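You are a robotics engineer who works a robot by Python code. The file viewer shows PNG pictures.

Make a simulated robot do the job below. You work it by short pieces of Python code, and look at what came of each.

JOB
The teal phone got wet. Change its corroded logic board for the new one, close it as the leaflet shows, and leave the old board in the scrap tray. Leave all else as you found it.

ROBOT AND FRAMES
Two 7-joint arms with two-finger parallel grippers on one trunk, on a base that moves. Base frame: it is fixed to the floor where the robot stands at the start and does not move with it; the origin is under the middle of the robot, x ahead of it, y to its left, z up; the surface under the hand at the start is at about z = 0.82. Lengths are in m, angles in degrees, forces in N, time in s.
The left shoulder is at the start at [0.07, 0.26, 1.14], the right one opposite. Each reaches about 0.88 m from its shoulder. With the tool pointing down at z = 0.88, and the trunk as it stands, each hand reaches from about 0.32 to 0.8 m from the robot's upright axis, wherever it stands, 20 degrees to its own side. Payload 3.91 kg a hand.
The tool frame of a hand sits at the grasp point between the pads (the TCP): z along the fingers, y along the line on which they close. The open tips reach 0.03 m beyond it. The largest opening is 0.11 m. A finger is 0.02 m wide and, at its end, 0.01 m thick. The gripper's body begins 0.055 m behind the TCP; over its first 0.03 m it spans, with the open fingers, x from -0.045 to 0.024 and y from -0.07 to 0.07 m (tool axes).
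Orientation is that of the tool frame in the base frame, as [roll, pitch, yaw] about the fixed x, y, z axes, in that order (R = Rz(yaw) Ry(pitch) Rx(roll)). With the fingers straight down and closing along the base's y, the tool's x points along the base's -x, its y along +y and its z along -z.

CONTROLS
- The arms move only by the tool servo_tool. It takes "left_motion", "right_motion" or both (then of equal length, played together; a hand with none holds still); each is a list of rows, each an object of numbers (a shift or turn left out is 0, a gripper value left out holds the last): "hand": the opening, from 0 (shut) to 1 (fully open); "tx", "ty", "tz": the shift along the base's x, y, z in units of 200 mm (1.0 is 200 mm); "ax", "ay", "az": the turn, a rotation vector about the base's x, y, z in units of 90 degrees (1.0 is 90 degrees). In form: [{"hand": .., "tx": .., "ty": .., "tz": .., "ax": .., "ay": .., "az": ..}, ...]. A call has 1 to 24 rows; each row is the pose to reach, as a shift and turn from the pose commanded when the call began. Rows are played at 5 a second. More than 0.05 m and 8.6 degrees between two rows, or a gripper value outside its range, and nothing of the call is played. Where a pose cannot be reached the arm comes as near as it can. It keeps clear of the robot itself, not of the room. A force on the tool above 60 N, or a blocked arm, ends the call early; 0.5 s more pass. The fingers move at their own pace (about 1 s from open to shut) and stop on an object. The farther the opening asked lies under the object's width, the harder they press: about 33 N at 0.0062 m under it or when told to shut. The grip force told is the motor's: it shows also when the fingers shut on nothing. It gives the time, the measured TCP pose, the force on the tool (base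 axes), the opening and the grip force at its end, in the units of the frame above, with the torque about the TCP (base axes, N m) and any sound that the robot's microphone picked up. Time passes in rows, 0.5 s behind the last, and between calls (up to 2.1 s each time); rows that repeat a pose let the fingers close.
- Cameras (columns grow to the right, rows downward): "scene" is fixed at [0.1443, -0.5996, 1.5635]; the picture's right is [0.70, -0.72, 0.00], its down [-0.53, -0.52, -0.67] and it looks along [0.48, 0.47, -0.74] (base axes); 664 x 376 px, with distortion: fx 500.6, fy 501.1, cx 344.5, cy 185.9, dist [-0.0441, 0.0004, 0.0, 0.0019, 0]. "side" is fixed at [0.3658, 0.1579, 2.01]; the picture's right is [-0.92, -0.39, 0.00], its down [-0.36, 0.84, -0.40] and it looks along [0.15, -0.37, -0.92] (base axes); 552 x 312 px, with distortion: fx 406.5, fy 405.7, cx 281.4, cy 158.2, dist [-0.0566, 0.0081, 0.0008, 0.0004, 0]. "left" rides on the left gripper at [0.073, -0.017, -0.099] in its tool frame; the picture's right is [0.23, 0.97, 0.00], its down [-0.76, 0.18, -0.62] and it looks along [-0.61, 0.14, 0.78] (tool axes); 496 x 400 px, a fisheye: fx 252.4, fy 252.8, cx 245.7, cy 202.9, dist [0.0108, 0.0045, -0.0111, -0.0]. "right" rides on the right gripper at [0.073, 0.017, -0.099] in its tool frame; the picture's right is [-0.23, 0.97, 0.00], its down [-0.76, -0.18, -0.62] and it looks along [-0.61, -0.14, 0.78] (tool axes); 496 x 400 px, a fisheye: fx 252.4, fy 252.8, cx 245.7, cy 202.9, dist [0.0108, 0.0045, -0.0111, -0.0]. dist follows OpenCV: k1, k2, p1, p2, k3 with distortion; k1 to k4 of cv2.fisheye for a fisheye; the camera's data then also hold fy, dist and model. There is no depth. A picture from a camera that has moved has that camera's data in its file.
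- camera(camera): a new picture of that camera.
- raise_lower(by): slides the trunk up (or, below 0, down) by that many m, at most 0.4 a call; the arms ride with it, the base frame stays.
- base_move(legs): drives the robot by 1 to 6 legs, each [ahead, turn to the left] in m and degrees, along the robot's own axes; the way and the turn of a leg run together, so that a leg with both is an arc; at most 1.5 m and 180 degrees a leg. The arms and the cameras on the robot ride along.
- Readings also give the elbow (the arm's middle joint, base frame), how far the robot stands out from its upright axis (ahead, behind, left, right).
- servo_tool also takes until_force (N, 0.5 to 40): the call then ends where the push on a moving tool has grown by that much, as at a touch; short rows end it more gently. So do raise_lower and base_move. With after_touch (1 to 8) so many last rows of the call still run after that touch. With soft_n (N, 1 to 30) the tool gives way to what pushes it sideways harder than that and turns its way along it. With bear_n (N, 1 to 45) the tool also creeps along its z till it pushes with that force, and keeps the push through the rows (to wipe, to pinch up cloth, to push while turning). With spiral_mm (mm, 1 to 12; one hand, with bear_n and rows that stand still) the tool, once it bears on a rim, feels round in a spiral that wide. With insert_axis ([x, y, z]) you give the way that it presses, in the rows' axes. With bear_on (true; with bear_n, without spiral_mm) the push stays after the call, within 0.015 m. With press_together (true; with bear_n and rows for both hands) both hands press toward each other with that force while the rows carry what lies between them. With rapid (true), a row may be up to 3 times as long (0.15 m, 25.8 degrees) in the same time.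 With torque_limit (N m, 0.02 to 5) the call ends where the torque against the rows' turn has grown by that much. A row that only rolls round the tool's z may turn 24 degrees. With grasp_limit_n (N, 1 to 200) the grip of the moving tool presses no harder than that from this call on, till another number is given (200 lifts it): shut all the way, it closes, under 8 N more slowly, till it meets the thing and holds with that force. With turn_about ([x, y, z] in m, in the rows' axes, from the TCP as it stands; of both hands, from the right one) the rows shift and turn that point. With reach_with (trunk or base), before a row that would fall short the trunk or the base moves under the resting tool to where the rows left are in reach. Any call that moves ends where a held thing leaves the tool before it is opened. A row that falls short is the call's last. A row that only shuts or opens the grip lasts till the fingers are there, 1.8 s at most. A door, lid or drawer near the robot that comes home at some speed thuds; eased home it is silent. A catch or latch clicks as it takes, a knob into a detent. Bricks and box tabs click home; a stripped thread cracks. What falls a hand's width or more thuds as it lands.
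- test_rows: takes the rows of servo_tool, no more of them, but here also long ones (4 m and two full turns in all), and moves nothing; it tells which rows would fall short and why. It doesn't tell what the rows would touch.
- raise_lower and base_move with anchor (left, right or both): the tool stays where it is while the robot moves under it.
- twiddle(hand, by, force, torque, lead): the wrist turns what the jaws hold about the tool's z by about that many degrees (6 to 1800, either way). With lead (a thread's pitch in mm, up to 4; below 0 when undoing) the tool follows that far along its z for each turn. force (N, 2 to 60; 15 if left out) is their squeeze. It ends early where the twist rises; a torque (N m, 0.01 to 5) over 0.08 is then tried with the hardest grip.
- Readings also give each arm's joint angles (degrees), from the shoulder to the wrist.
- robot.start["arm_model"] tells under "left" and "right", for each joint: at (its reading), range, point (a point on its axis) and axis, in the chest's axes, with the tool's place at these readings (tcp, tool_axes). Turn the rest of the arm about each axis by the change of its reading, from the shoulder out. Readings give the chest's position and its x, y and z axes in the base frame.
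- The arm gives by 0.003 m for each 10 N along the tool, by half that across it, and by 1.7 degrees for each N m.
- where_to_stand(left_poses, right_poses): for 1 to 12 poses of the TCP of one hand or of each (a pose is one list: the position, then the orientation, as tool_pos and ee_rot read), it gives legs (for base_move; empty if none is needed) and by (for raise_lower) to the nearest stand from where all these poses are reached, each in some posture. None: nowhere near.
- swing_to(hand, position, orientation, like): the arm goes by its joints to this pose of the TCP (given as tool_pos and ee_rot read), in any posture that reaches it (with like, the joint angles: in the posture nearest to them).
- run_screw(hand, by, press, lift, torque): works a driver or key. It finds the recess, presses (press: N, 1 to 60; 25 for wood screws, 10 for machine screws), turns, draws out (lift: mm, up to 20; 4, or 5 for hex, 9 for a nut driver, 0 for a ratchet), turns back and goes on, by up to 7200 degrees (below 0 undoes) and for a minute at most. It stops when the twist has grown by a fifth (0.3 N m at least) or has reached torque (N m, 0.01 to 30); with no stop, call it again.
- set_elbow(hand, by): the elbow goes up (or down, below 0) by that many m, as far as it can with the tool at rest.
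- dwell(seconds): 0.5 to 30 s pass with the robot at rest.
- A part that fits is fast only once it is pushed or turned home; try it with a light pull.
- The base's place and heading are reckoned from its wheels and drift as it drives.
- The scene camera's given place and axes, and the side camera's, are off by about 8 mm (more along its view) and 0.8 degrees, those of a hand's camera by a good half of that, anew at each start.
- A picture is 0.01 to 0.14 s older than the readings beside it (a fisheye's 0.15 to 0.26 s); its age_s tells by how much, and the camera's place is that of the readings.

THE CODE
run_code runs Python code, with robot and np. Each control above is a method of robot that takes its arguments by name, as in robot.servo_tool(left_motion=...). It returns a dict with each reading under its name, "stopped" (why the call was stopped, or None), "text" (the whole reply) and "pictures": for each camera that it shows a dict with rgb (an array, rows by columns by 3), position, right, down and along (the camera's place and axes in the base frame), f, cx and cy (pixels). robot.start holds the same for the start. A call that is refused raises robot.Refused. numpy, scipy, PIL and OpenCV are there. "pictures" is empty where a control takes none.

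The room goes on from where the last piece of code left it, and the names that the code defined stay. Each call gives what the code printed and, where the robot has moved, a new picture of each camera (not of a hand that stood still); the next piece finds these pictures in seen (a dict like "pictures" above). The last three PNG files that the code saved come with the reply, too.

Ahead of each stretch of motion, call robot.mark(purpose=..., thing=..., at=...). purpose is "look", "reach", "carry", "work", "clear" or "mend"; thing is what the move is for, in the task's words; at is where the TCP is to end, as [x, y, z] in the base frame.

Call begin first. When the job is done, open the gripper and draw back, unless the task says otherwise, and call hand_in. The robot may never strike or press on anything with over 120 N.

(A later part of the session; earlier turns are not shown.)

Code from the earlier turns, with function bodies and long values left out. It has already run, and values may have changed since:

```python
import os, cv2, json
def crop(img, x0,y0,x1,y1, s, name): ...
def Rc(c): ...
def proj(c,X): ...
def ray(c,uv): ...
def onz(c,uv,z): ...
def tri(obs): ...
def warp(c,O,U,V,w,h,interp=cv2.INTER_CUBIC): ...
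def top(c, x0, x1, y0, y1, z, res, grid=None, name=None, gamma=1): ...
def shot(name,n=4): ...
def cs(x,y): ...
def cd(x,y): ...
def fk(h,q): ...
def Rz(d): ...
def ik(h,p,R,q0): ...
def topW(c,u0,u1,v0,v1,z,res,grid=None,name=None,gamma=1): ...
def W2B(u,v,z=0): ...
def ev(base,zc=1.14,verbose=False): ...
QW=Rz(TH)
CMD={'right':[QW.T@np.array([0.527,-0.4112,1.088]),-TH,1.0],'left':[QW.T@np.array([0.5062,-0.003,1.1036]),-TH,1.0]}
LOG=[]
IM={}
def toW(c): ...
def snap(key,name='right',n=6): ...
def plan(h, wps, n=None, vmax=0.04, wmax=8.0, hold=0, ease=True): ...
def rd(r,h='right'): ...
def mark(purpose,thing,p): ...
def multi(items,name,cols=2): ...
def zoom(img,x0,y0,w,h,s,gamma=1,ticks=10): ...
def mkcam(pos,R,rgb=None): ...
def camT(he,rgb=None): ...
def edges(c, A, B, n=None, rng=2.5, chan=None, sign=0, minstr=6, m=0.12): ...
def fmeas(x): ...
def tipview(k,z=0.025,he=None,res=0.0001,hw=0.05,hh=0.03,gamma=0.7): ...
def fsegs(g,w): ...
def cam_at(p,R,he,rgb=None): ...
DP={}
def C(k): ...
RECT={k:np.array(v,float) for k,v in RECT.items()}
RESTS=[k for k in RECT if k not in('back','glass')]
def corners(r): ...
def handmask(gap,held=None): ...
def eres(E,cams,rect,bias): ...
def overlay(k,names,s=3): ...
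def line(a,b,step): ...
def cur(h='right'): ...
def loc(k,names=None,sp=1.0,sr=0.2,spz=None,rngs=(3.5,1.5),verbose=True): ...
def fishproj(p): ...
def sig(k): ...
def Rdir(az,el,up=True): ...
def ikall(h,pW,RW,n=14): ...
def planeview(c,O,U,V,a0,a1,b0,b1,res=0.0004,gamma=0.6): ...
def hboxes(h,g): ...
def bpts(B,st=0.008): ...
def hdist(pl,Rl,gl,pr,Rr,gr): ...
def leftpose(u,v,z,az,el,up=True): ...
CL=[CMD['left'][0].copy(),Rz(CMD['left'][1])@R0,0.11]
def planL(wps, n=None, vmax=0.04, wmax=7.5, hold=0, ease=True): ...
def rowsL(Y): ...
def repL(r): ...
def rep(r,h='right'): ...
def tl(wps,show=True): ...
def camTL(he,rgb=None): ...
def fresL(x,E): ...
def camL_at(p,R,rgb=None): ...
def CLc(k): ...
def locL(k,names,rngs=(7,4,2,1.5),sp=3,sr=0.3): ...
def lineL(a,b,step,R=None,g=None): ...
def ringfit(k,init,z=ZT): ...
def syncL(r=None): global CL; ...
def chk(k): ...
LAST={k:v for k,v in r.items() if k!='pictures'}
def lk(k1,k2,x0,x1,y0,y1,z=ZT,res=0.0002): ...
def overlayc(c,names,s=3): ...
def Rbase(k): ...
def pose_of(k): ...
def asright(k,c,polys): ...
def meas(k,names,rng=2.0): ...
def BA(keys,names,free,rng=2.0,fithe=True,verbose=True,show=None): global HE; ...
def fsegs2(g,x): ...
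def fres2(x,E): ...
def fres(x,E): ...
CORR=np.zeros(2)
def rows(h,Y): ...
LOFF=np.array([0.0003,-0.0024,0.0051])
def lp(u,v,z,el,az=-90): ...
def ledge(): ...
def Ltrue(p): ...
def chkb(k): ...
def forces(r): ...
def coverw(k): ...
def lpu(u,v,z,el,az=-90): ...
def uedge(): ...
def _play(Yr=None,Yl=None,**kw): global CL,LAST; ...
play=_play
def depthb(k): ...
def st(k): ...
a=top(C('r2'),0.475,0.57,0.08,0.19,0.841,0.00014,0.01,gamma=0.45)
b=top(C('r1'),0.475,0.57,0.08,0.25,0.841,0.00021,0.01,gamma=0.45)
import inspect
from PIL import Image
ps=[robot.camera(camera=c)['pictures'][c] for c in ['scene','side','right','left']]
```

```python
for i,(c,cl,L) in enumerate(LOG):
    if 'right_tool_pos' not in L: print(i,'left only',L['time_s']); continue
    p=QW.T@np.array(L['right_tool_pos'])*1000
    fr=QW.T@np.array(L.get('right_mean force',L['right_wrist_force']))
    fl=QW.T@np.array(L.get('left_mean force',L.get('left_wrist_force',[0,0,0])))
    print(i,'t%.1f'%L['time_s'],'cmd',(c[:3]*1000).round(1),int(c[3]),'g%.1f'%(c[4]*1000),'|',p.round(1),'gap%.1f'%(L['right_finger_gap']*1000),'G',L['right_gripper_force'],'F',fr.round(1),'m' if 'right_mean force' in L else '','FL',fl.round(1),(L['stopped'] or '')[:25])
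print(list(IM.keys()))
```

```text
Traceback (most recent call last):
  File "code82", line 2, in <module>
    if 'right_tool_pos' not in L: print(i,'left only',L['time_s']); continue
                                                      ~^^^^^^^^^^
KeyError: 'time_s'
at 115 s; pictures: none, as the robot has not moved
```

```python
for i,(c,cl,L) in enumerate(LOG):
    if 'right_tool_pos' not in L:
        print(i,'odd',list(L.keys())[:6]); continue
    p=QW.T@np.array(L['right_tool_pos'])*1000
    fr=QW.T@np.array(L.get('right_mean force',L['right_wrist_force']))
    fl=QW.T@np.array(L.get('left_mean force',L.get('left_wrist_force',[0,0,0])))
    print(i,'t%.1f'%L['time_s'],'cmd',(c[:3]*1000).round(1),int(c[3]),'g%.1f'%(c[4]*1000),'|',p.round(1),'gap%.1f'%(L['right_finger_gap']*1000),'G',L['right_gripper_force'],'F',fr.round(1),'m' if 'right_mean force' in L else '','FL',fl.round(1),(L['stopped'] or '')[:25])
print(list(IM.keys()))
```

```text
0 odd []
1 odd []
2 odd []
3 odd []
4 odd []
5 odd []
6 odd []
7 odd []
8 odd []
9 odd []
10 t26.6 cmd [503.4  39.2 877.2] 90 g0.0 | [507.1  42.1 878. ] gap29.8 G 32.9 F [0.1 0.1 0.2] m FL [ 0.1 -0.3 -0.5] 
11 t30.8 cmd [503.4  39.2 877.2] 90 g0.0 | [507.1  42.  878. ] gap29.8 G 33.2 F [0.4 0.8 0.7]  FL [0.7 0.4 4.2] 
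12 t31.7 cmd [503.4  39.2 877.2] 90 g0.0 | [507.   42.  877.9] gap29.8 G 32.8 F [ 1.   0.6 -0.5] m FL [-0.4 -0.  11.3] 
13 t33.0 cmd [503.4  39.2 880.2] 90 g0.0 | [506.5  41.4 881.8] gap0.0 G 25.6 F [0.2 0.2 0.2] m FL [ 0.6  0.5 11.1] stopped in row 5 (right h
14 t35.1 cmd [503.7  38.8 876. ] 90 g36.0 | [505.4  40.5 878. ] gap35.7 G 0.1 F [-1.6 -1.8  8.4] m FL [-0.1  0.2 10.4] 
15 t36.2 cmd [504.1  38.8 877.2] 90 g0.0 | [506.5  40.6 877.3] gap30.3 G 17.3 F [ 1.5 -0.5  6.1] m FL [-0.1  0.1 11.1] 
16 t37.2 cmd [504.1  38.8 885.2] 90 g0.0 | [506.5  42.2 883.4] gap9.8 G 1.1 F [ 1.  -1.  -0.4]  FL [-1.5 -0.4  1.7] stopped in row 2 (right h
17 t38.9 cmd [503.7  38.8 877.2] 90 g36.0 | [505.4  39.9 877.6] gap35.5 G 0.3 F [-1.9 -0.9  3.6]  FL [ 0.8 -0.3 11.2] 
18 t40.1 cmd [503.7  38.8 877.2] 90 g0.0 | [506.9  40.8 877. ] gap29.6 G 32.9 F [ 0.6 -0.7  5.1] m FL [-0.2 -0.  10.8] 
19 t40.8 cmd [503.7  38.8 878.4] 90 g0.0 | [506.8  40.7 877.1] gap29.6 G 33.1 F [ 1.7 -0.3  2.8] m FL [-0.2 -0.3 11.1] 
20 t41.5 cmd [503.7  38.8 879.6] 90 g0.0 | [506.8  40.8 877.1] gap29.6 G 32.9 F [ 1.2 -0.2 -0.1] m FL [-0.4  0.1 11.1] 
21 t42.2 cmd [503.7  38.8 880.4] 90 g0.0 | [505.8  40.4 877.9] gap29.6 G 33.0 F [ 1.5 -0.1 -1.9] m FL [-0.3  0.5 11.3] 
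22 t43.9 cmd [503.7  38.8 879.6] 90 g0.0 | [505.7  40.5 877.9] gap29.6 G 33.3 F [ 1.3 -0.2 -1.1] m FL [-0.3 -0.1 10.9] 
23 t45.1 cmd [503.7  38.8 880.8] 90 g0.0 | [504.6  40.  878.6] gap0.0 G 25.7 F [-0.2 -0.7  0.4] m FL [-0.2  0.6 10.7] stopped in row 3 (right h
24 t47.7 cmd [520.5 -14.  883.5] 90 g80.0 | [522.6 -12.6 883.1] gap79.9 G 0.0 F [ 0.6 -0.6  0.5]  FL [-0.8  0.4  0. ] 
25 t49.6 cmd [520.5 -14.  883.5] 90 g80.0 | [522.4 -12.6 883. ] gap79.9 G 0.0 F [ 1.2 -0.2  0.4]  FL [-0.2 -0.5  0.6] stopped in row 7 (left ha
26 t51.7 cmd [520.5 -14.2 877.2] 90 g76.5 | [522.4 -10.7 876.5] gap76.2 G 0.0 F [ 0.5 -0.1  0.3] m FL [ 5.1  1.  14.7] 
27 t53.3 cmd [520.5 -14.5 877.7] 90 g76.5 | [523.7 -13.1 877.3] gap76.2 G 0.0 F [-0.2 -0.   0.2] m FL [ 1.3  3.3 19.3] 
28 t55.1 cmd [520.5 -14.5 877.7] 90 g0.0 | [523.2 -12.9 877.7] gap0.0 G 25.7 F [-0.   0.3  1.8] m FL [ 1.5  2.7 18.9] 
29 t58.1 cmd [520.6 -46.  876.2] 90 g80.0 | [522.4 -44.  876.5] gap80.4 G 0.1 F [0.2 0.2 0. ] m FL [-3.4  1.8 26.7] 
30 t59.8 cmd [520.6 -47.8 875.3] 90 g0.0 | [523.  -46.3 875.1] gap71.6 G 12.6 F [-1.8 -0.4  0.1] m FL [-3.1  1.9 26.5] 
31 t60.5 cmd [520.6 -47.8 876.5] 90 g0.0 | [523.  -46.3 875.1] gap71.6 G 12.9 F [-2.9 -0.9 -3. ] m FL [-2.9  2.6 26.7] 
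32 t61.2 cmd [520.6 -47.8 877.7] 90 g0.0 | [523.1 -46.2 875.3] gap71.6 G 12.9 F [-2.7 -0.5 -5.5] m FL [-3.2  1.7 26.9] 
33 t61.9 cmd [520.6 -47.8 878.9] 90 g0.0 | [522.8 -47.4 875.9] gap71.6 G 13.1 F [-1.9  2.  -6.1] m FL [-3.2  1.6 26.7] 
34 t62.8 cmd [520.6 -47.8 875.2] 90 g0.0 | [522.9 -47.5 875.8] gap71.6 G 12.4 F [-2.2 -2.4  3. ]  FL [-2.2  3.  26.7] 
35 t63.7 cmd [520.6 -47.8 872.8] 90 g0.0 | [523.6 -46.2 875.3] gap71.6 G 13.0 F [-2.2 -1.9  6.8] m FL [-1.5  1.4 25.6] 
36 t65.0 cmd [520.6 -47.8 876.9] 90 g79.0 | [522.9 -45.2 876.5] gap79.1 G 0.0 F [ 0.1 -0.   0. ] m FL [-2.8  2.1 26.8] 
37 t67.6 cmd [520.4 -47.8 876.7] 90 g0.0 | [522.5 -45.3 876.7] gap71.5 G 9.4 F [-1.9 -0.1  0.1] m FL [-2.   1.7 26.1] 
38 t68.7 cmd [520.4 -47.8 877.5] 90 g0.0 | [526.2 -47.2 877.4] gap60.0 G 0.2 F [ 0.4 -0.2  0.5] m FL [-2.7  1.7 26.1] stopped in row 3 (right h
39 t71.2 cmd [520.7 -43.5 875.8] 90 g60.0 | [521.9 -42.3 877.8] gap59.8 G 0.6 F [ 0.1 -3.9  5.8] m FL [-2.1  1.7  3.2] 
40 t75.8 cmd [520.5 -47.5 881.5] 90 g80.0 | [520.7 -44.2 882.7] gap79.2 G 0.0 F [ 0.1  0.  -0.2] m FL [ 0.  -0.1 -0.2] 
41 t77.8 cmd [518.6 -46.6 882.1] 90 g80.0 | [520.7 -44.1 882.5] gap79.2 G 0.1 F [-0.  -0.7 -0.4]  FL [ 0.1  0.6 -0.1] stopped in row 7 (left ha
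42 t80.4 cmd [520.5 -47.8 876.2] 90 g80.0 | [522.1 -48.  875.5] gap79.2 G 0.0 F [ 0.  0. -0.] m FL [ 0.2 10.3 -0. ] 
43 t82.6 cmd [520.5 -47.8 876.2] 90 g80.0 | [520.8 -44.6 877.8] gap79.2 G 0.1 F [0.3 0.4 0.1] m FL [-9.8 29.1 16.1] 
44 t84.8 cmd [521.  -47.8 876.2] 90 g0.0 | [522.8 -44.9 876.4] gap71.5 G 10.0 F [ 2.9 -0.6  0.2] m FL [-6.9 29.  16. ] 
45 t87.3 cmd [521.3 -49.  874.8] 90 g78.0 | [524.5 -48.  875.1] gap78.5 G 0.0 F [-0.  -0.3 -0.1] m FL [-6.1 23.1 12.1] 
46 t89.6 cmd [521.3 -49.  874.8] 90 g0.0 | [524.2 -47.9 874.7] gap71.8 G 10.3 F [-0.3 -0.1  0.3] m FL [-5.6 22.7 12.4] 
47 t90.3 cmd [521.3 -49.  876.3] 90 g0.0 | [524.3 -47.9 874.8] gap71.8 G 9.8 F [-2.2 -1.1 -5.5] m FL [-5.9 23.6 11.8] 
48 t91.0 cmd [521.3 -49.  877.8] 90 g0.0 | [524.3 -48.  875.6] gap71.8 G 9.7 F [-2.7 -1.5 -6.9] m FL [-5.1 23.  12.3] 
49 t91.7 cmd [521.3 -49.  878.6] 90 g0.0 | [524.3 -47.  876.6] gap71.9 G 11.0 F [-3.1 -1.  -7. ] m FL [-4.  22.6 12.6] 
50 t93.7 cmd [521.3 -49.  879. ] 90 g0.0 | [518.9 -47.5 878.9] gap62.8 G 5.3 F [-4.5 -1.  -0.9] m FL [-2.6 21.7 11.8] 
51 t104.0 cmd [520.8 -49.  877.5] 90 g79.0 | [523.  -46.7 875.9] gap78.5 G 0.0 F [ 0.  -0.2 -0. ] m FL [-0.   2.8  0.1] 
52 t106.2 cmd [521.  -49.  877.5] 90 g0.0 | [523.6 -47.  875.7] gap71.3 G 9.9 F [-0.1 -0.2  0.5] m FL [-0.   3.3  0.3] 
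53 t106.9 cmd [521.  -49.  876.3] 90 g0.0 | [523.6 -46.8 875.6] gap71.3 G 9.6 F [-0.7 -0.7  2.9] m FL [0.1 2.5 0.1] 
54 t107.6 cmd [521.  -49.  875.1] 90 g0.0 | [523.5 -46.8 875.6] gap71.3 G 9.8 F [ 2.9 -1.   6.3] m FL [-0.1  2.7  0.4] 
55 t108.3 cmd [521.  -49.  873.9] 90 g0.0 | [523.5 -46.8 875.5] gap71.3 G 9.5 F [1.6 0.1 8.3] m FL [ 0.2  3.  -0.2] 
56 t109.0 cmd [521.  -49.  872.7] 90 g0.0 | [523.5 -46.8 875.5] gap71.3 G 9.2 F [ 1.5 -0.1 11.6] m FL [0.1 2.7 0.2] 
57 t109.7 cmd [521.  -49.  871.5] 90 g0.0 | [523.5 -46.8 875.4] gap71.3 G 9.8 F [ 1.7 -0.9 14.7] m FL [0.5 2.6 0.2] 
58 t111.6 cmd [521.  -49.  866.5] 90 g0.0 | [522.4 -47.2 876.1] gap70.9 G 18.4 F [ 2.8 -1.8 28.7] m FL [0.1 2.9 0.4] 
59 t113.3 cmd [521.  -49.  877.5] 90 g0.0 | [523.1 -48.3 877.8] gap48.1 G 0.2 F [-0.6 -0.1  1.1] m FL [-0.2  3.6  0.7] stopped in row 6 (right h
['r0', 'l0', 'r1', 'l1', 'sc1', 'r2', 'r3', 'glass_A', 'glass_up', 'g2', 'tmp', 'g3', 'g4', 'g5', 'l2', 'g6', 'l3', 'g7', 'l4', 'g8', 'g9', 'e0', 'e1', 'e2', 'e3', 'e4', 'e5', 'l5', 'g10', 'b0', 'l6', 'b1', 'b2', 'back_A', 'b3', 'b4', 'b5', 'b6', 'b7', 'b8', 'b9', 'b10', 'b11', 'b20', 'b21', 'l7', 'l8', 'b22', 'l9', 'b23', 'l10', 'b24', 'b25', 'b26', 'b27', 'b28', 'b29', 'b30', 'l11', 'b31', 'l12', 'b32', 'b33', 'b34', 'b35', 'b36', 'b37', 'b38', 'b39']
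at 115 s; pictures: none, as the robot has not moved
```

```python
r=robot.dwell(seconds=0.5); print(r['right_finger_gap'],r['right_gripper_force'],QW.T@np.array(r['right_tool_pos']),forces(r))
LAST={k:v for k,v in r.items() if k!='pictures'}
def sheet(keys,name,s=1.0,cols=3):
    ims=[]
    for k in keys:
        im=np.ascontiguousarray((255*(IM[k]['rgb']/255.)**0.7).astype(np.uint8)); im=cv2.resize(im,(496,400)); cv2.putText(im,k,(5,20),0,0.7,(255,255,0),2); ims.append(im)
    while len(ims)%cols: ims.append(np.zeros_like(ims[0]))
    Image.fromarray(np.vstack([np.hstack(ims[i:i+cols]) for i in range(0,len(ims),cols)])).save(name)
sheet(['r0','l0','r1','l1','r2','r3','l2','l5','l6'],'s1.png')
sheet(['g2','b0','b2','b20','l7','l8','l9','b22','l11'],'s2.png')
```

```text
0.0 10.9 [ 0.52238337 -0.04824635  0.8783    ] [array([-0.3,  0.4, -0.2]), array([-0.4,  0. ,  0. ])]
at 115 s; pictures: scene, right, side, s1.png, s2.png
```

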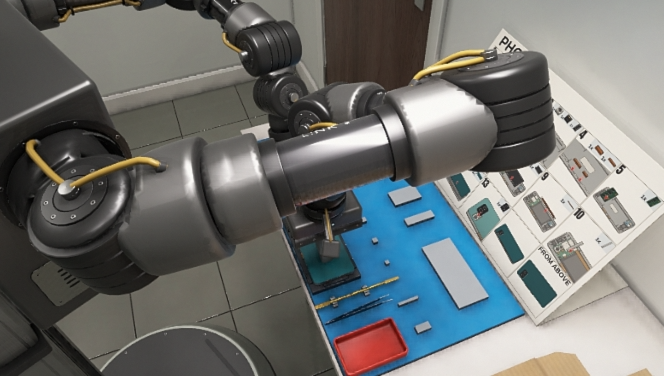

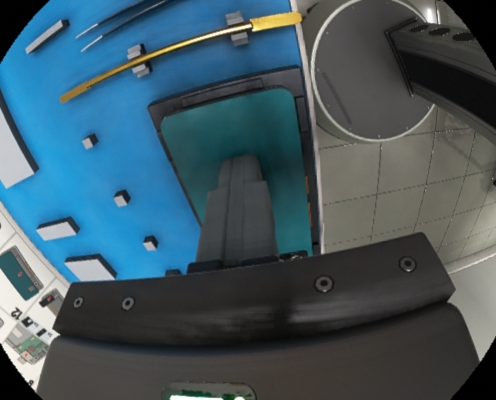

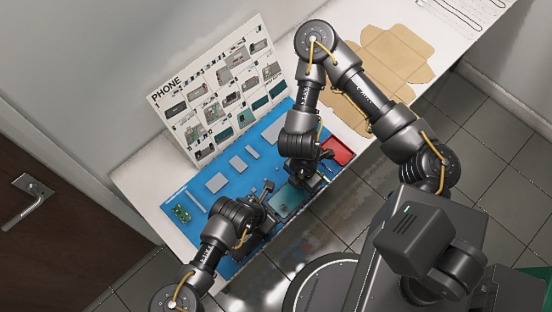

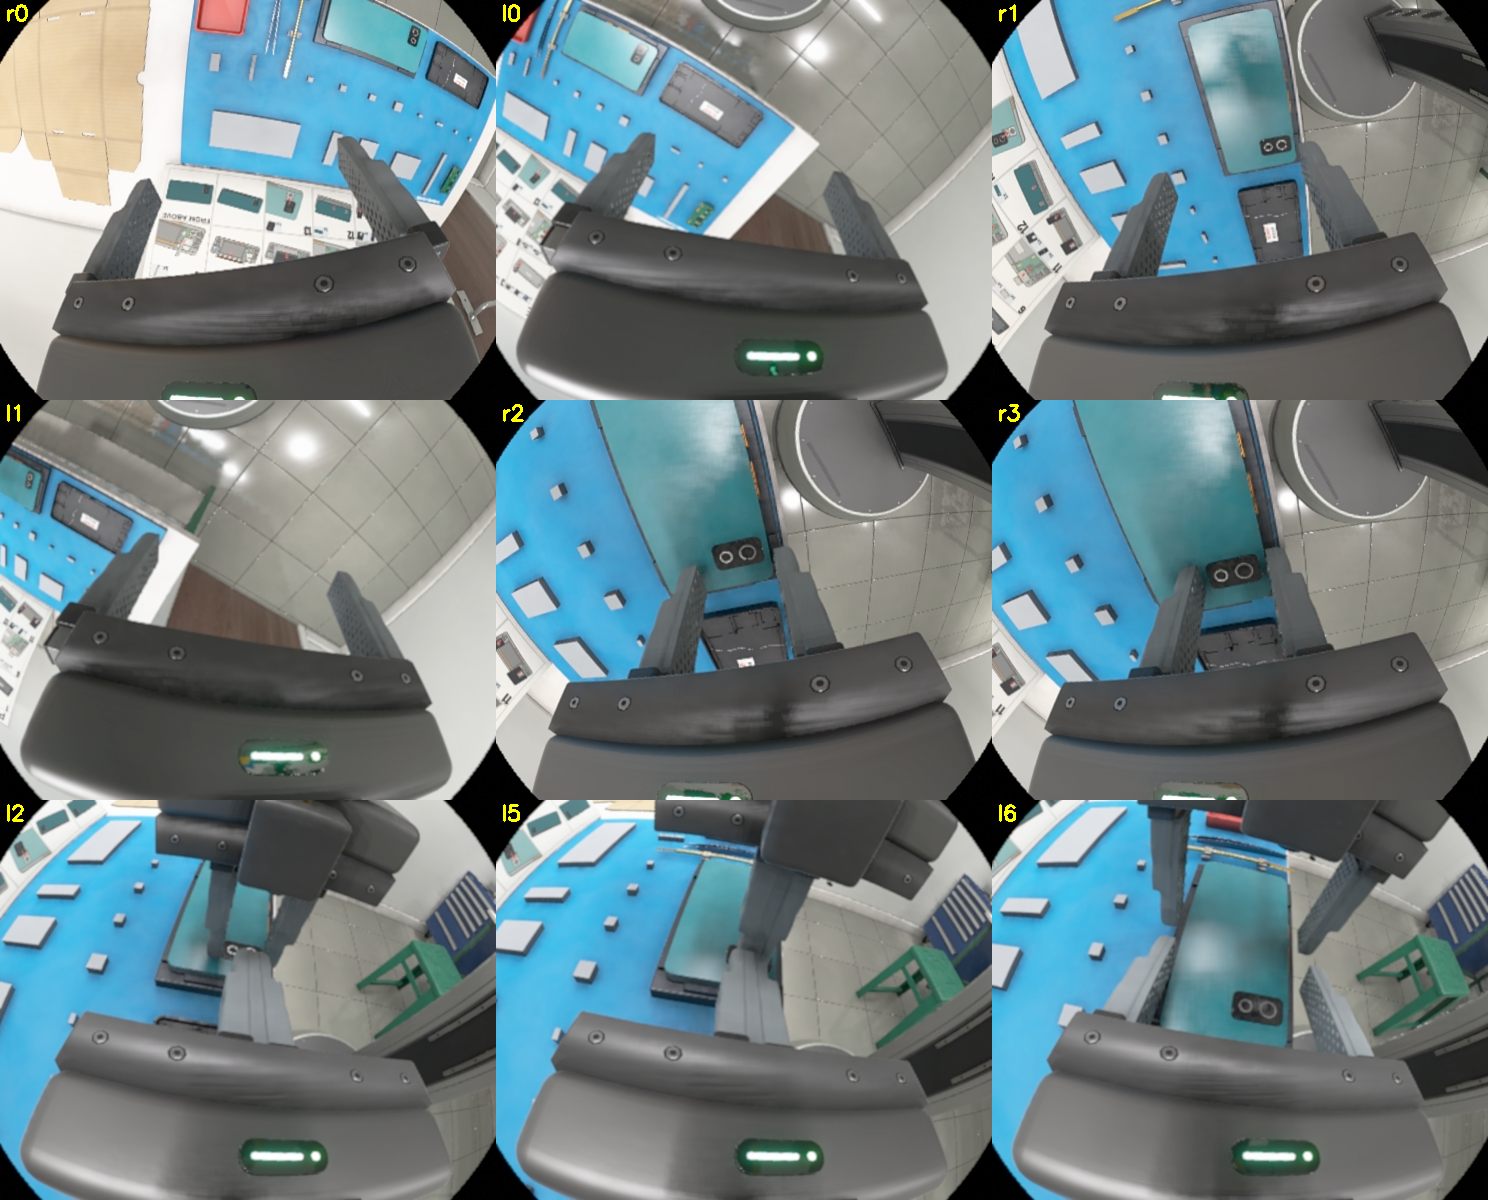

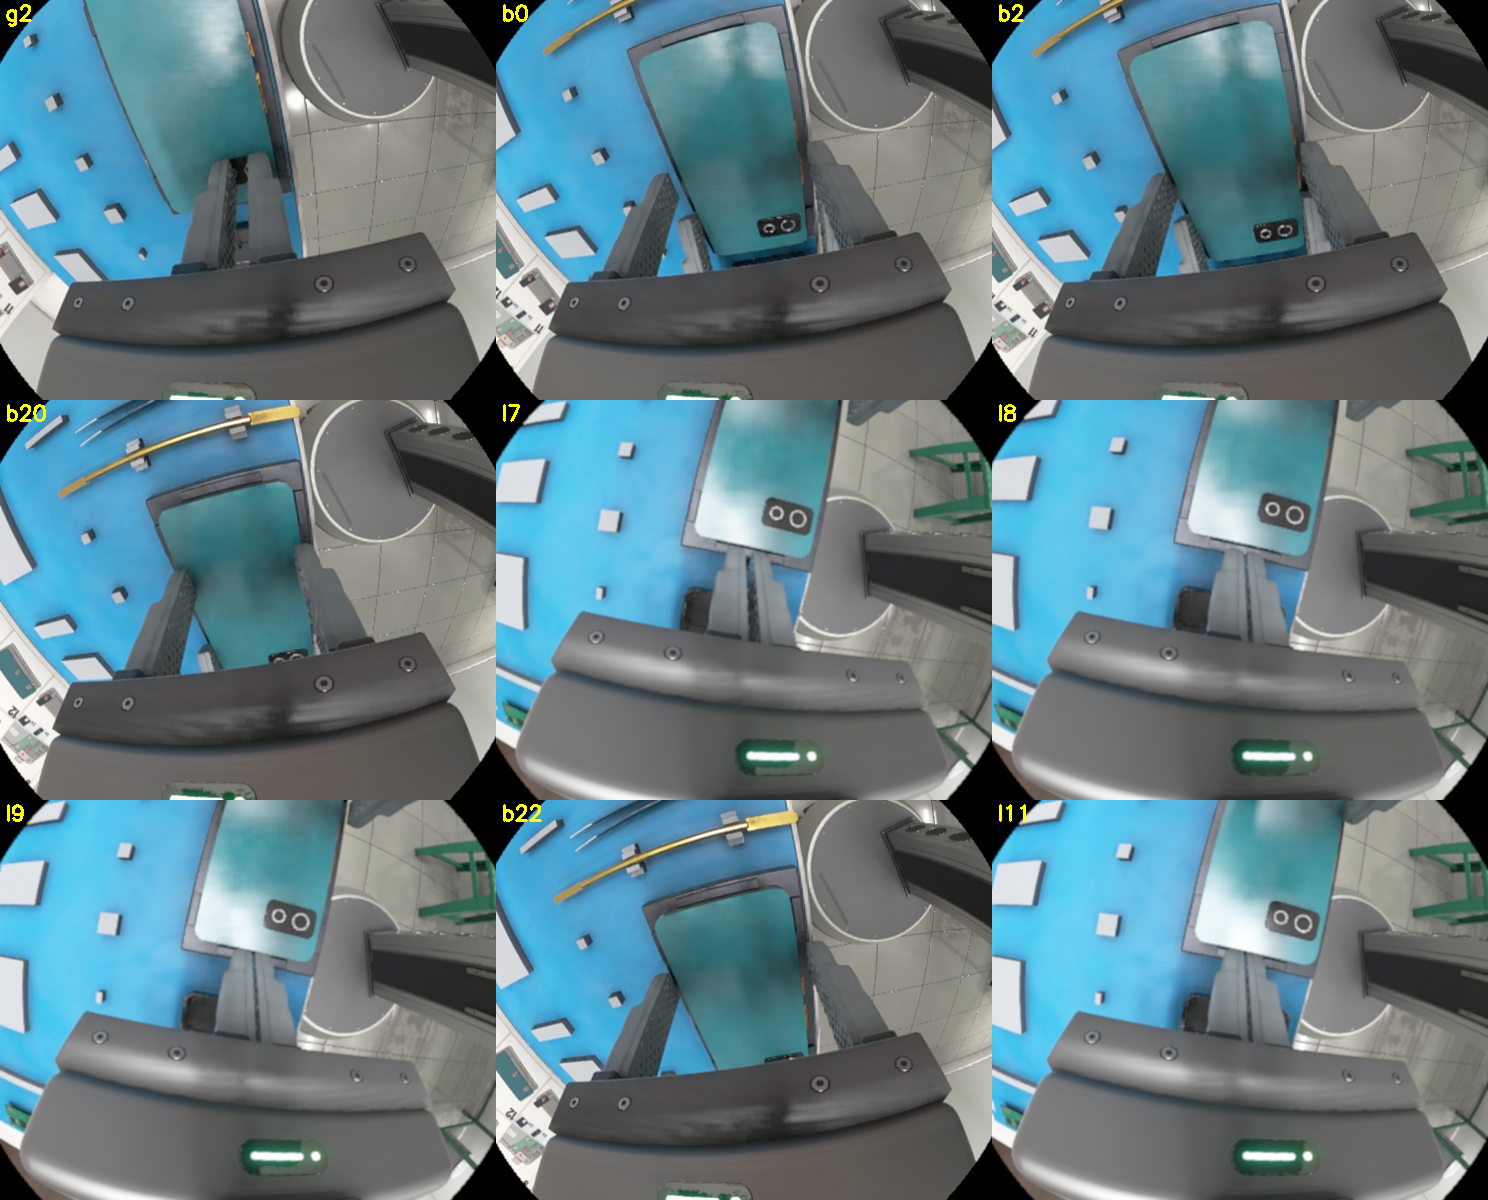

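```python
CMD['right']=[np.array([0.5197,-0.0485,0.8786]),90,0.0]
print(CL, uedge(), ledge())
snap('c0'); loc('c0',RESTS,3,0.4,3)
```

```text
[array([0.52920677, 0.0836257 , 0.8697    ]), array([[ 0.00317636, -0.99998986,  0.00319287],
       [-0.90995573, -0.00421442, -0.41468399],
       [ 0.41469324, -0.00158818, -0.90995988]]), np.float64(0.0)] [526.93305338  60.04960071 851.48225858] [526.87206732  77.52075067 843.52014832]
c0 d [ 0.29  0.42 -0.18  0.13  0.15  0.01] sd [0.09 0.14 0.15 0.05 0.05 0.05] n 186 mad 0.08 tip [519.93 -48.02 853.42]
at 115 s; pictures: none, as the robot has not moved
```

```python
mark('reach','back cover of the teal phone',[0.5205,-0.049,0.8776])
p0=CL[0].copy()
Yl=planL([(p0+[0,-0.0005,-0.0012],CL[1],0.0),(p0+[0,-0.008,-0.0015],CL[1],0.0)],n=7,hold=2)
CORR[:]=(-0.1,-0.1)
Yr=np.array([[0.5199,-0.0486,0.8795,90,0.03],[0.5201,-0.0488,0.880,90,0.06],[0.5202,-0.049,0.880,90,0.078]]+[[0.5202,-0.049,0.880,90,0.078]]*6)
r=play(Yr,Yl,grasp_limit_n=10)
snap('c1',n=4); IM['c1']['held']=(-0.1,-0.045,-0.06,-0.03); loc('c1',RESTS,3,0.4,3); loc('c1',RESTS+['back'],3,0.4,3)
```

```text
r t 118.3 W [523.7 -47.8 879. ] cmd [520.2 -49.  880. ] 90.0 rot [-0.4  0.3 89.9] F [0.2 0.6 0.3] T [-0.02, 0.04, -0.01] gap 0.0778 grip 0.0
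L t 118.3 W [529.6  83.1 868.5] cmd [529.2  75.6 868.2] rot err [0.6 0.  0.2] F [-0.8 15.1  7. ] gap 0.0008 q [84.9, -4.6, -102.6, 92.9, -55.1, 0.7, -105.9] elbow [0.44 0.4  1.16]
   mean L,R [-1.6 14.9  7.6] [ 0.1 -0.1  0.1]
c1 d [-0.09  0.55  0.13 -0.09 -0.3   0.06] sd [0.1  0.15 0.2  0.07 0.06 0.05] n 149 mad 0.08 tip [520.24 -48.49 855.13]
c1 d [-0.36  1.17  0.11 -0.3  -0.36 -0.11] sd [0.05 0.05 0.13 0.05 0.05 0.02] n 212 mad 0.12 tip [520.   -47.96 855.11]
at 118 s; pictures: scene, right, side
```

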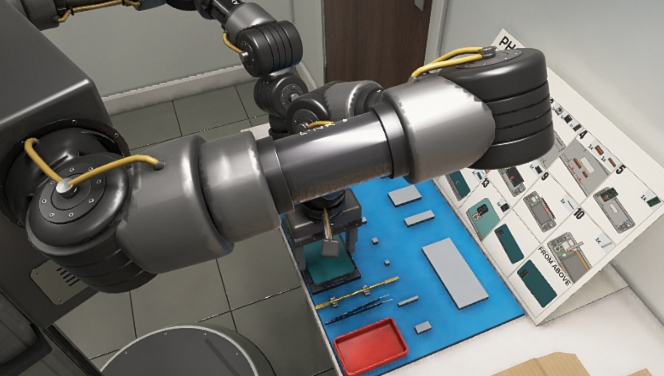

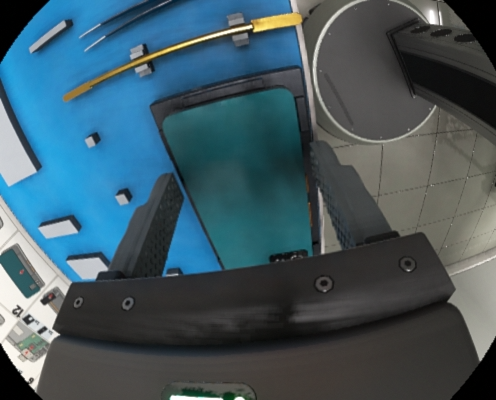

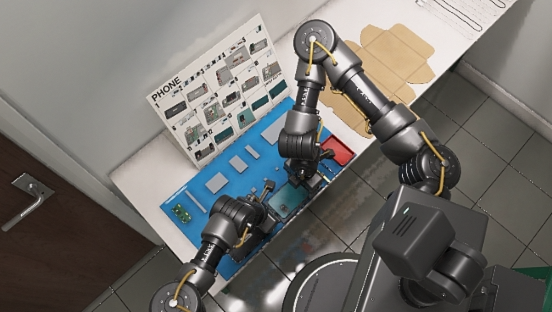

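```python
CORR[:]=(0.1,0.25)
Yr=np.array([[0.5205,-0.049,0.8785,90,0.078],[0.5205,-0.049,0.8773,90,0.078],[0.5205,-0.049,0.8773,90,0.078],[0.5205,-0.049,0.8773,90,0.078]])
Yl=lineL(CL[0],CL[0]+[0,-0.002,0],0.001); Yl+= [Yl[-1]]*2
r=play(Yr,Yl)
st('c2'); print(coverw('c2')); st('b32') if 0 else None
for k in ['b32','b33','b36','b37','b38']:
    try: print(k,coverw(k),round(depthb(k),2),(pose_of(k)[0]*1000).round(2),DP[k][3:].round(2))
    except Exception as e: print(k,e)
```

```text
r t 119.2 W [524.  -47.5 877.2] cmd [520.5 -49.  877.3] 90.0 rot [ 0.   0.2 89.9] F [-0.2  0.6 -0.8] T [0.0, 0.0, -0.03] gap 0.0778 grip 0.0
L t 119.2 W [529.7  82.9 868.6] cmd [529.2  73.6 868.2] rot err [0.9 0.1 0.2] F [-2.7 19.9  8.9] gap 0.0007 q [85.0, -4.9, -102.6, 92.7, -55.3, 0.7, -105.6] elbow [0.44 0.4  1.17]
   c2 tip [520.5  -47.54 852.74] [-0.08  0.15  0.1 ] depth 0.48
(-36.07, 36.05, 'w', 72.13)
b32 (-36.18, 36.15, 'w', 72.33) 0.82 [520.25 -47.67 877.35] [0.12 0.09 0.07]
b33 (-36.23, 36.16, 'w', 72.39) 0.93 [520.25 -47.5  877.32] [0.13 0.09 0.09]
b36 (-36.23, 36.16, 'w', 72.39) 0.93 [520.05 -47.39 877.17] [0.19 0.02 0.07]
b37 (-36.22, 36.17, 'w', 72.39) 0.93 [520.06 -47.36 877.12] [0.19 0.01 0.07]
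b38 (-36.22, 36.22, 'w', 72.43) 1.0 [521.   -49.86 867.67] [-0.04 -0.03 -0.08]
at 119 s; pictures: scene, side
```

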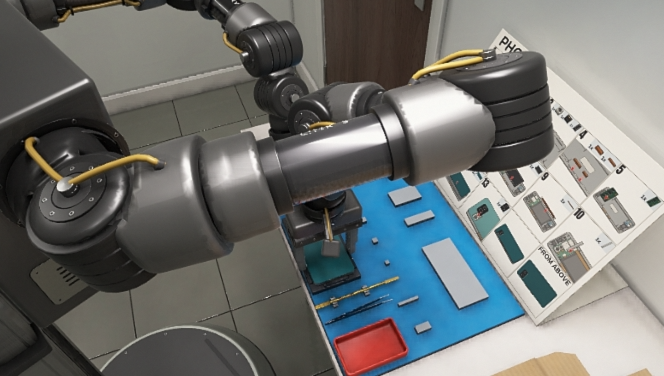

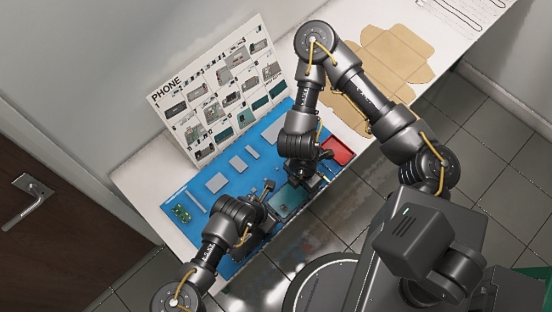

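```python
Yr=np.array([[0.5205,-0.049,0.8769,90,0.078],[0.5205,-0.049,0.8769,90,0.0]]+[[0.5205,-0.049,0.8769,90,0.0]]*2)
r=play(Yr,grasp_limit_n=10); st('c3')
if r['right_finger_gap']>0.069:
    Yr=line(cur(),[0.5205,-0.049,0.873,90,0.0],0.0013); Yr=np.vstack([Yr,Yr[-1:],Yr[-1:]])
    r=play(Yr); st('c4')
```

```text
r t 120.5 W [523.9 -47.6 876.8] cmd [520.5 -49.  876.9] 90.0 rot [-0.3  0.2 89.9] F [0.6 1.3 1.4] T [-0.01, -0.09, 0.04] gap 0.0717 grip 8.7
   mean L,R [-2.3 19.8  8. ] [ 2.2 -0.2 -0. ]
   c3 tip [520.51 -47.67 852.25] [-0.05 -0.09  0.01] depth 0.86
r t 121.6 W [523.2 -47.6 876.9] cmd [520.5 -49.  873. ] 90.0 rot [-0.7  0.1 89.9] F [ 0.2 -0.3  9.8] T [-0.13, -0.2, -0.01] gap 0.0717 grip 9.5
   mean L,R [-1.1 19.3  7.4] [ 0.8  0.  10. ]
   c4 tip [520.5  -47.86 851.73] [ 0.03 -0.44  0.03] depth 1.19
at 122 s; pictures: scene, right, side
```

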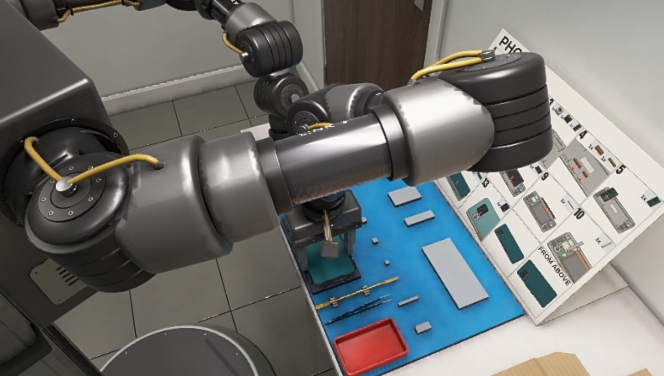

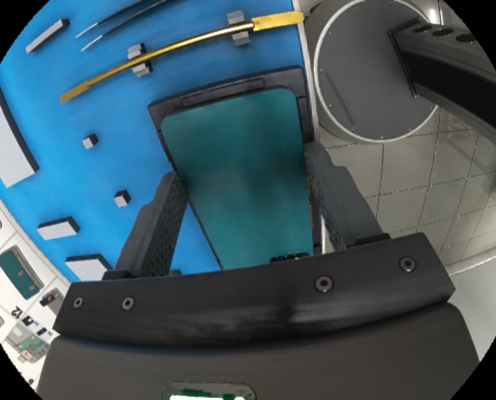

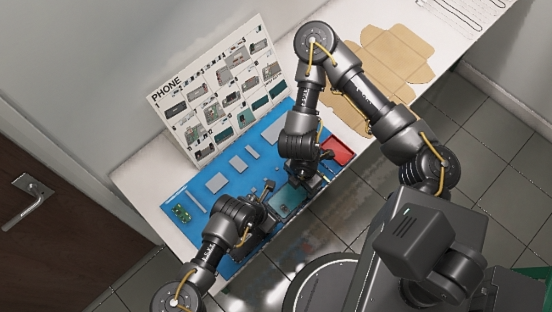

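```python
def FT(r=None,h='right'):
    r=r or LAST
    F=QW.T@np.array(r.get(h+'_mean force',r[h+'_wrist_force'])); T=QW.T@np.array(r[h+'_ft_torque']); return F,T
def q(r=None):
    r=r or LAST; F,T=FT(r); FL=FT(r,'left')[0]
    print('t%.1f'%r['time_s'],'cmd',(cur()[:3]*1000).round(1),'read',(QW.T@np.array(r['right_tool_pos'])*1000).round(1),'F',F.round(1),'T',T.round(2),'gap %.1f'%(r['right_finger_gap']*1000),'G',r['right_gripper_force'],'FL',FL.round(1),r['stopped'] or '')
import io,contextlib
def qplay(*a,**k):
    b=io.StringIO()
    with contextlib.redirect_stdout(b): r=play(*a,**k)
    q(r)
    for l in b.getvalue().split('\n'):
        if l.startswith('   >'): print(l)
    return r
mark('work','back cover of the teal phone',[0.5205,-0.049,0.881])
CORR[:]=(0,0.1)
for i,z in enumerate([0.8768,0.8777,0.8785,0.8793]):
    Y=line(cur(),[0.5205,-0.049,z,90,0],0.0013); r=qplay(np.vstack([Y,Y[-1:]])); st('c%d'%(5+i))
    if r['stopped'] or r['right_finger_gap']<0.07: break
```

```text
t122.8 cmd [520.5 -49.  876.8] read [523.1 -47.7 876.3] F [ 0.8 -0.2 -0.1] T [-0.03 -0.01 -0.02] gap 71.6 G 8.8 FL [-2.3 19.4  7.6] 
   c5 tip [520.45 -48.33 852.12] [-0.02 -0.11  0.04] depth 0.91
t123.2 cmd [520.5 -49.  877.7] read [523.2 -47.9 876.7] F [1.4 1.1 0.3] T [ 0.02 -0.01  0.01] gap 71.6 G 8.7 FL [-1.6 19.5  7.9] 
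   c6 tip [520.56 -48.02 852.5 ] [0.01 0.25 0.03] depth 0.77
t124.2 cmd [520.5 -49.  878.5] read [524.6 -52.  877.8] F [0.2 0.2 0.1] T [ 0.05 -0.02 -0.02] gap 60.2 G 0.1 FL [0.6 4.9 1. ] stopped in row 2 (right hand): the held thing left the tool; the commanded pose is now the measured one
   > stopped in row 2 (right hand): the held thing left the tool; the commanded pose is now the measured one
   c7 tip [521.15 -49.46 853.34] [-0.04  0.18  0.02] depth 4.55
at 125 s; pictures: scene, right, side
```

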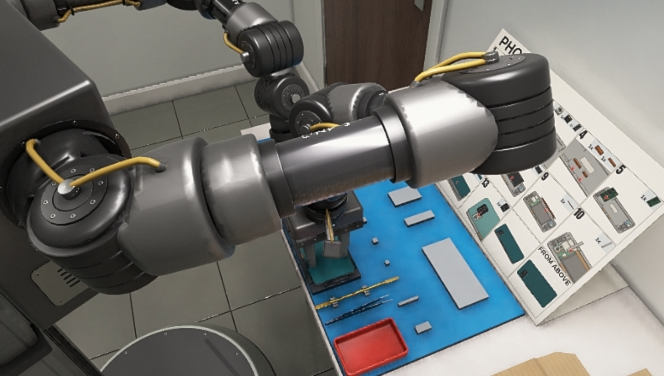

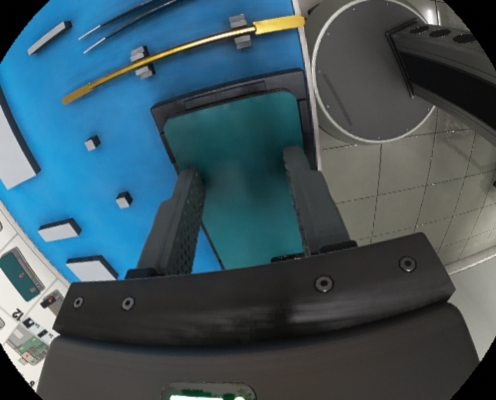

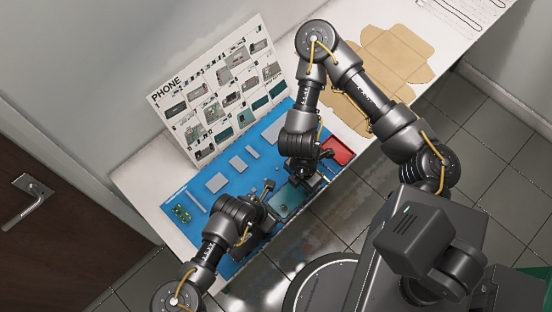

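```python
r=robot.dwell(seconds=0.5); LAST={k:v for k,v in r.items() if k!='pictures'}; q(r)
syncL()
pr=QW.T@np.array(r['right_tool_pos']); CMD['right']=[np.array([0.5212,-0.0495,0.8785]),90,0.0]
snap('c8'); loc('c8',RESTS,3,0.4,3); loc('c8',RESTS+['back'],3,0.4,3)
for i in (10,11,12,18,22):
    cl=LOG[i][1]; R=cl[1]; print(i,(cl[0]*1000).round(1),'el',np.degrees(np.arcsin(-R[2,2])).round(1),'az',np.degrees(np.arctan2(R[1,2],R[0,2])).round(1),((cl[0]+LOFF-R[:,0]*0.0096+R[:,2]*0.030)*1000).round(1),cl[2],(QW.T@np.array(LOG[i][2]['left_tool_pos'])*1000).round(1))
print(ledge(),uedge())
for k in ['g2','g3','g4','g6','g8','e0','e1','e2','e3','e4','e5']:
    try: print(k,(pose_of(k)[0]*1000).round(2),DP[k].round(2))
    except Exception as e: print(k,'-')
print(RECT['back'],RECT.get('glass'))
```

```text
t127.8 cmd [520.5 -49.  878.5] read [524.6 -49.2 877.2] F [-0.3  0.   0.5] T [-0.01  0.01 -0.02] gap 2.3 G 0.1 FL [0.3 3.6 1.7] 
c8 d [-0.04 -0.09 -0.15  0.22  0.34  0.07] sd [0.09 0.14 0.16 0.06 0.05 0.05] n 184 mad 0.08 tip [521.01 -49.5  853.35]
c8 d [-0.13  0.43 -0.14  0.07  0.31 -0.09] sd [0.05 0.05 0.12 0.04 0.04 0.02] n 243 mad 0.09 tip [520.93 -49.04 853.37]
10 [504.   98.3 886.1] el 23.0 az -90.0 [501.6  72.  870.6] 1.3877787807814457e-17 [504.6  98.2 885.1]
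11 [507.   83.1 865. ] el 23.0 az -90.0 [504.6  56.8 849.5] 0 [506.9  81.6 868.7]
12 [507.   83.1 862. ] el 23.0 az -90.0 [504.6  56.8 846.5] 0 [508.5  82.4 868.7]
18 [508.2  81.7 864.5] el 21.4 az -90.2 [505.9  54.8 849.7] 0 [510.1  81.4 867.6]
22 [508.2  81.7 864.5] el 21.4 az -90.2 [505.9  54.8 849.7] 0 [510.4  81.4 867.6]
[527.0851922   77.32869929 843.26024861] [527.20811512  59.72157494 850.91623073]
g2 [503.84  38.07 880.12] [ 0.34 -0.73  0.22 -0.    0.12  0.09]
g3 [503.69  38.54 878.27] [ 0.29 -0.66  2.37 -0.04  0.05  0.04]
g4 [503.99  38.63 880.65] [ 0.59 -0.57  0.75 -0.03  0.15  0.1 ]
g6 [503.9   38.82 878.46] [ 0.5  -0.38  1.26 -0.03  0.09  0.04]
g8 [502.79  38.73 878.08] [-0.91 -0.07  2.08 -0.06 -0.04  0.02]
e0 [503.45  38.77 878.09] [-0.25 -0.03  0.89  0.03 -0.18 -0.02]
e1 [503.46  38.7  878.19] [-0.24 -0.1  -0.21  0.06 -0.11 -0.02]
e2 [503.39  38.7  878.23] [-0.31 -0.1  -1.37  0.07 -0.18  0.  ]
e3 [503.3   38.54 878.99] [-0.4  -0.26 -1.41  0.06 -0.11  0.03]
e4 [503.3   38.54 878.97] [-0.4  -0.26 -1.43  0.08 -0.11  0.04]
e5 [503.21  38.51 878.98] [-0.49 -0.29 -0.62  0.09 -0.12  0.03]
[520.52182493 -14.07661894  71.93076636 151.45101803 852.49192476   0.01566789] [503.58816045  38.32963403  30.54045241  18.19948768 853.99631091   0.12828995]
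at 128 s; pictures: scene, right, side
```

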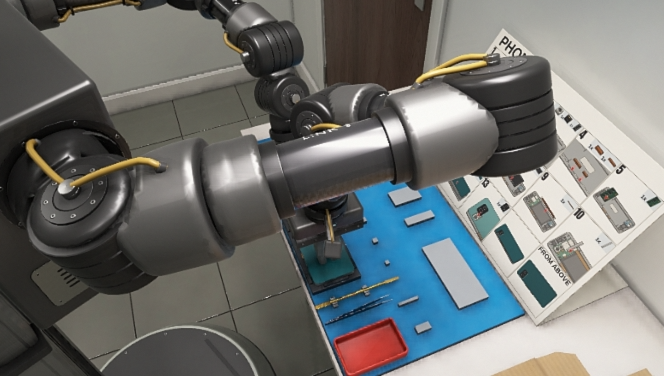

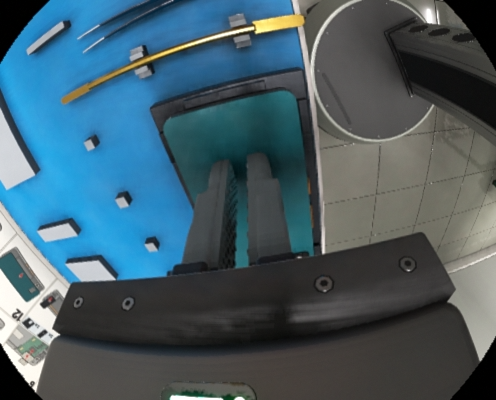

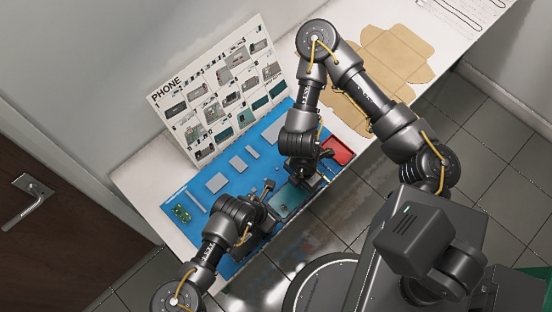

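```python
def flow(a,b,box):
    x0,y0,x1,y1=box
    A=cv2.GaussianBlur(IM[a]['rgb'].astype(np.float32).mean(2),(0,0),0.8); B=cv2.GaussianBlur(IM[b]['rgb'].astype(np.float32).mean(2),(0,0),0.8)
    M=np.array([[1,0,x0],[0,1,y0]],np.float32)
    try:
        cc,M=cv2.findTransformECC(A[y0:y1,x0:x1],B,M,cv2.MOTION_TRANSLATION,(3,100,1e-6),None,1)
    except cv2.error: return None
    return (M[:,2]-[x0,y0]).round(2)
ims=[zoom(IM[k]['rgb'],180,120,140,90,5,gamma=0.6) for k in ['e1','e2','e3','e5']]
Image.fromarray(np.vstack([np.hstack(ims[:2]),np.hstack(ims[2:])])).save('s1.png')
ims=[zoom(IM[k]['rgb'],130,50,220,160,3.3,gamma=0.6,ticks=20) for k in ['c3','c4','c5','c6']]
Image.fromarray(np.vstack([np.hstack(ims[:2]),np.hstack(ims[2:])])).save('s2.png')
```

```text
at 128 s; pictures: s1.png, s2.png
```

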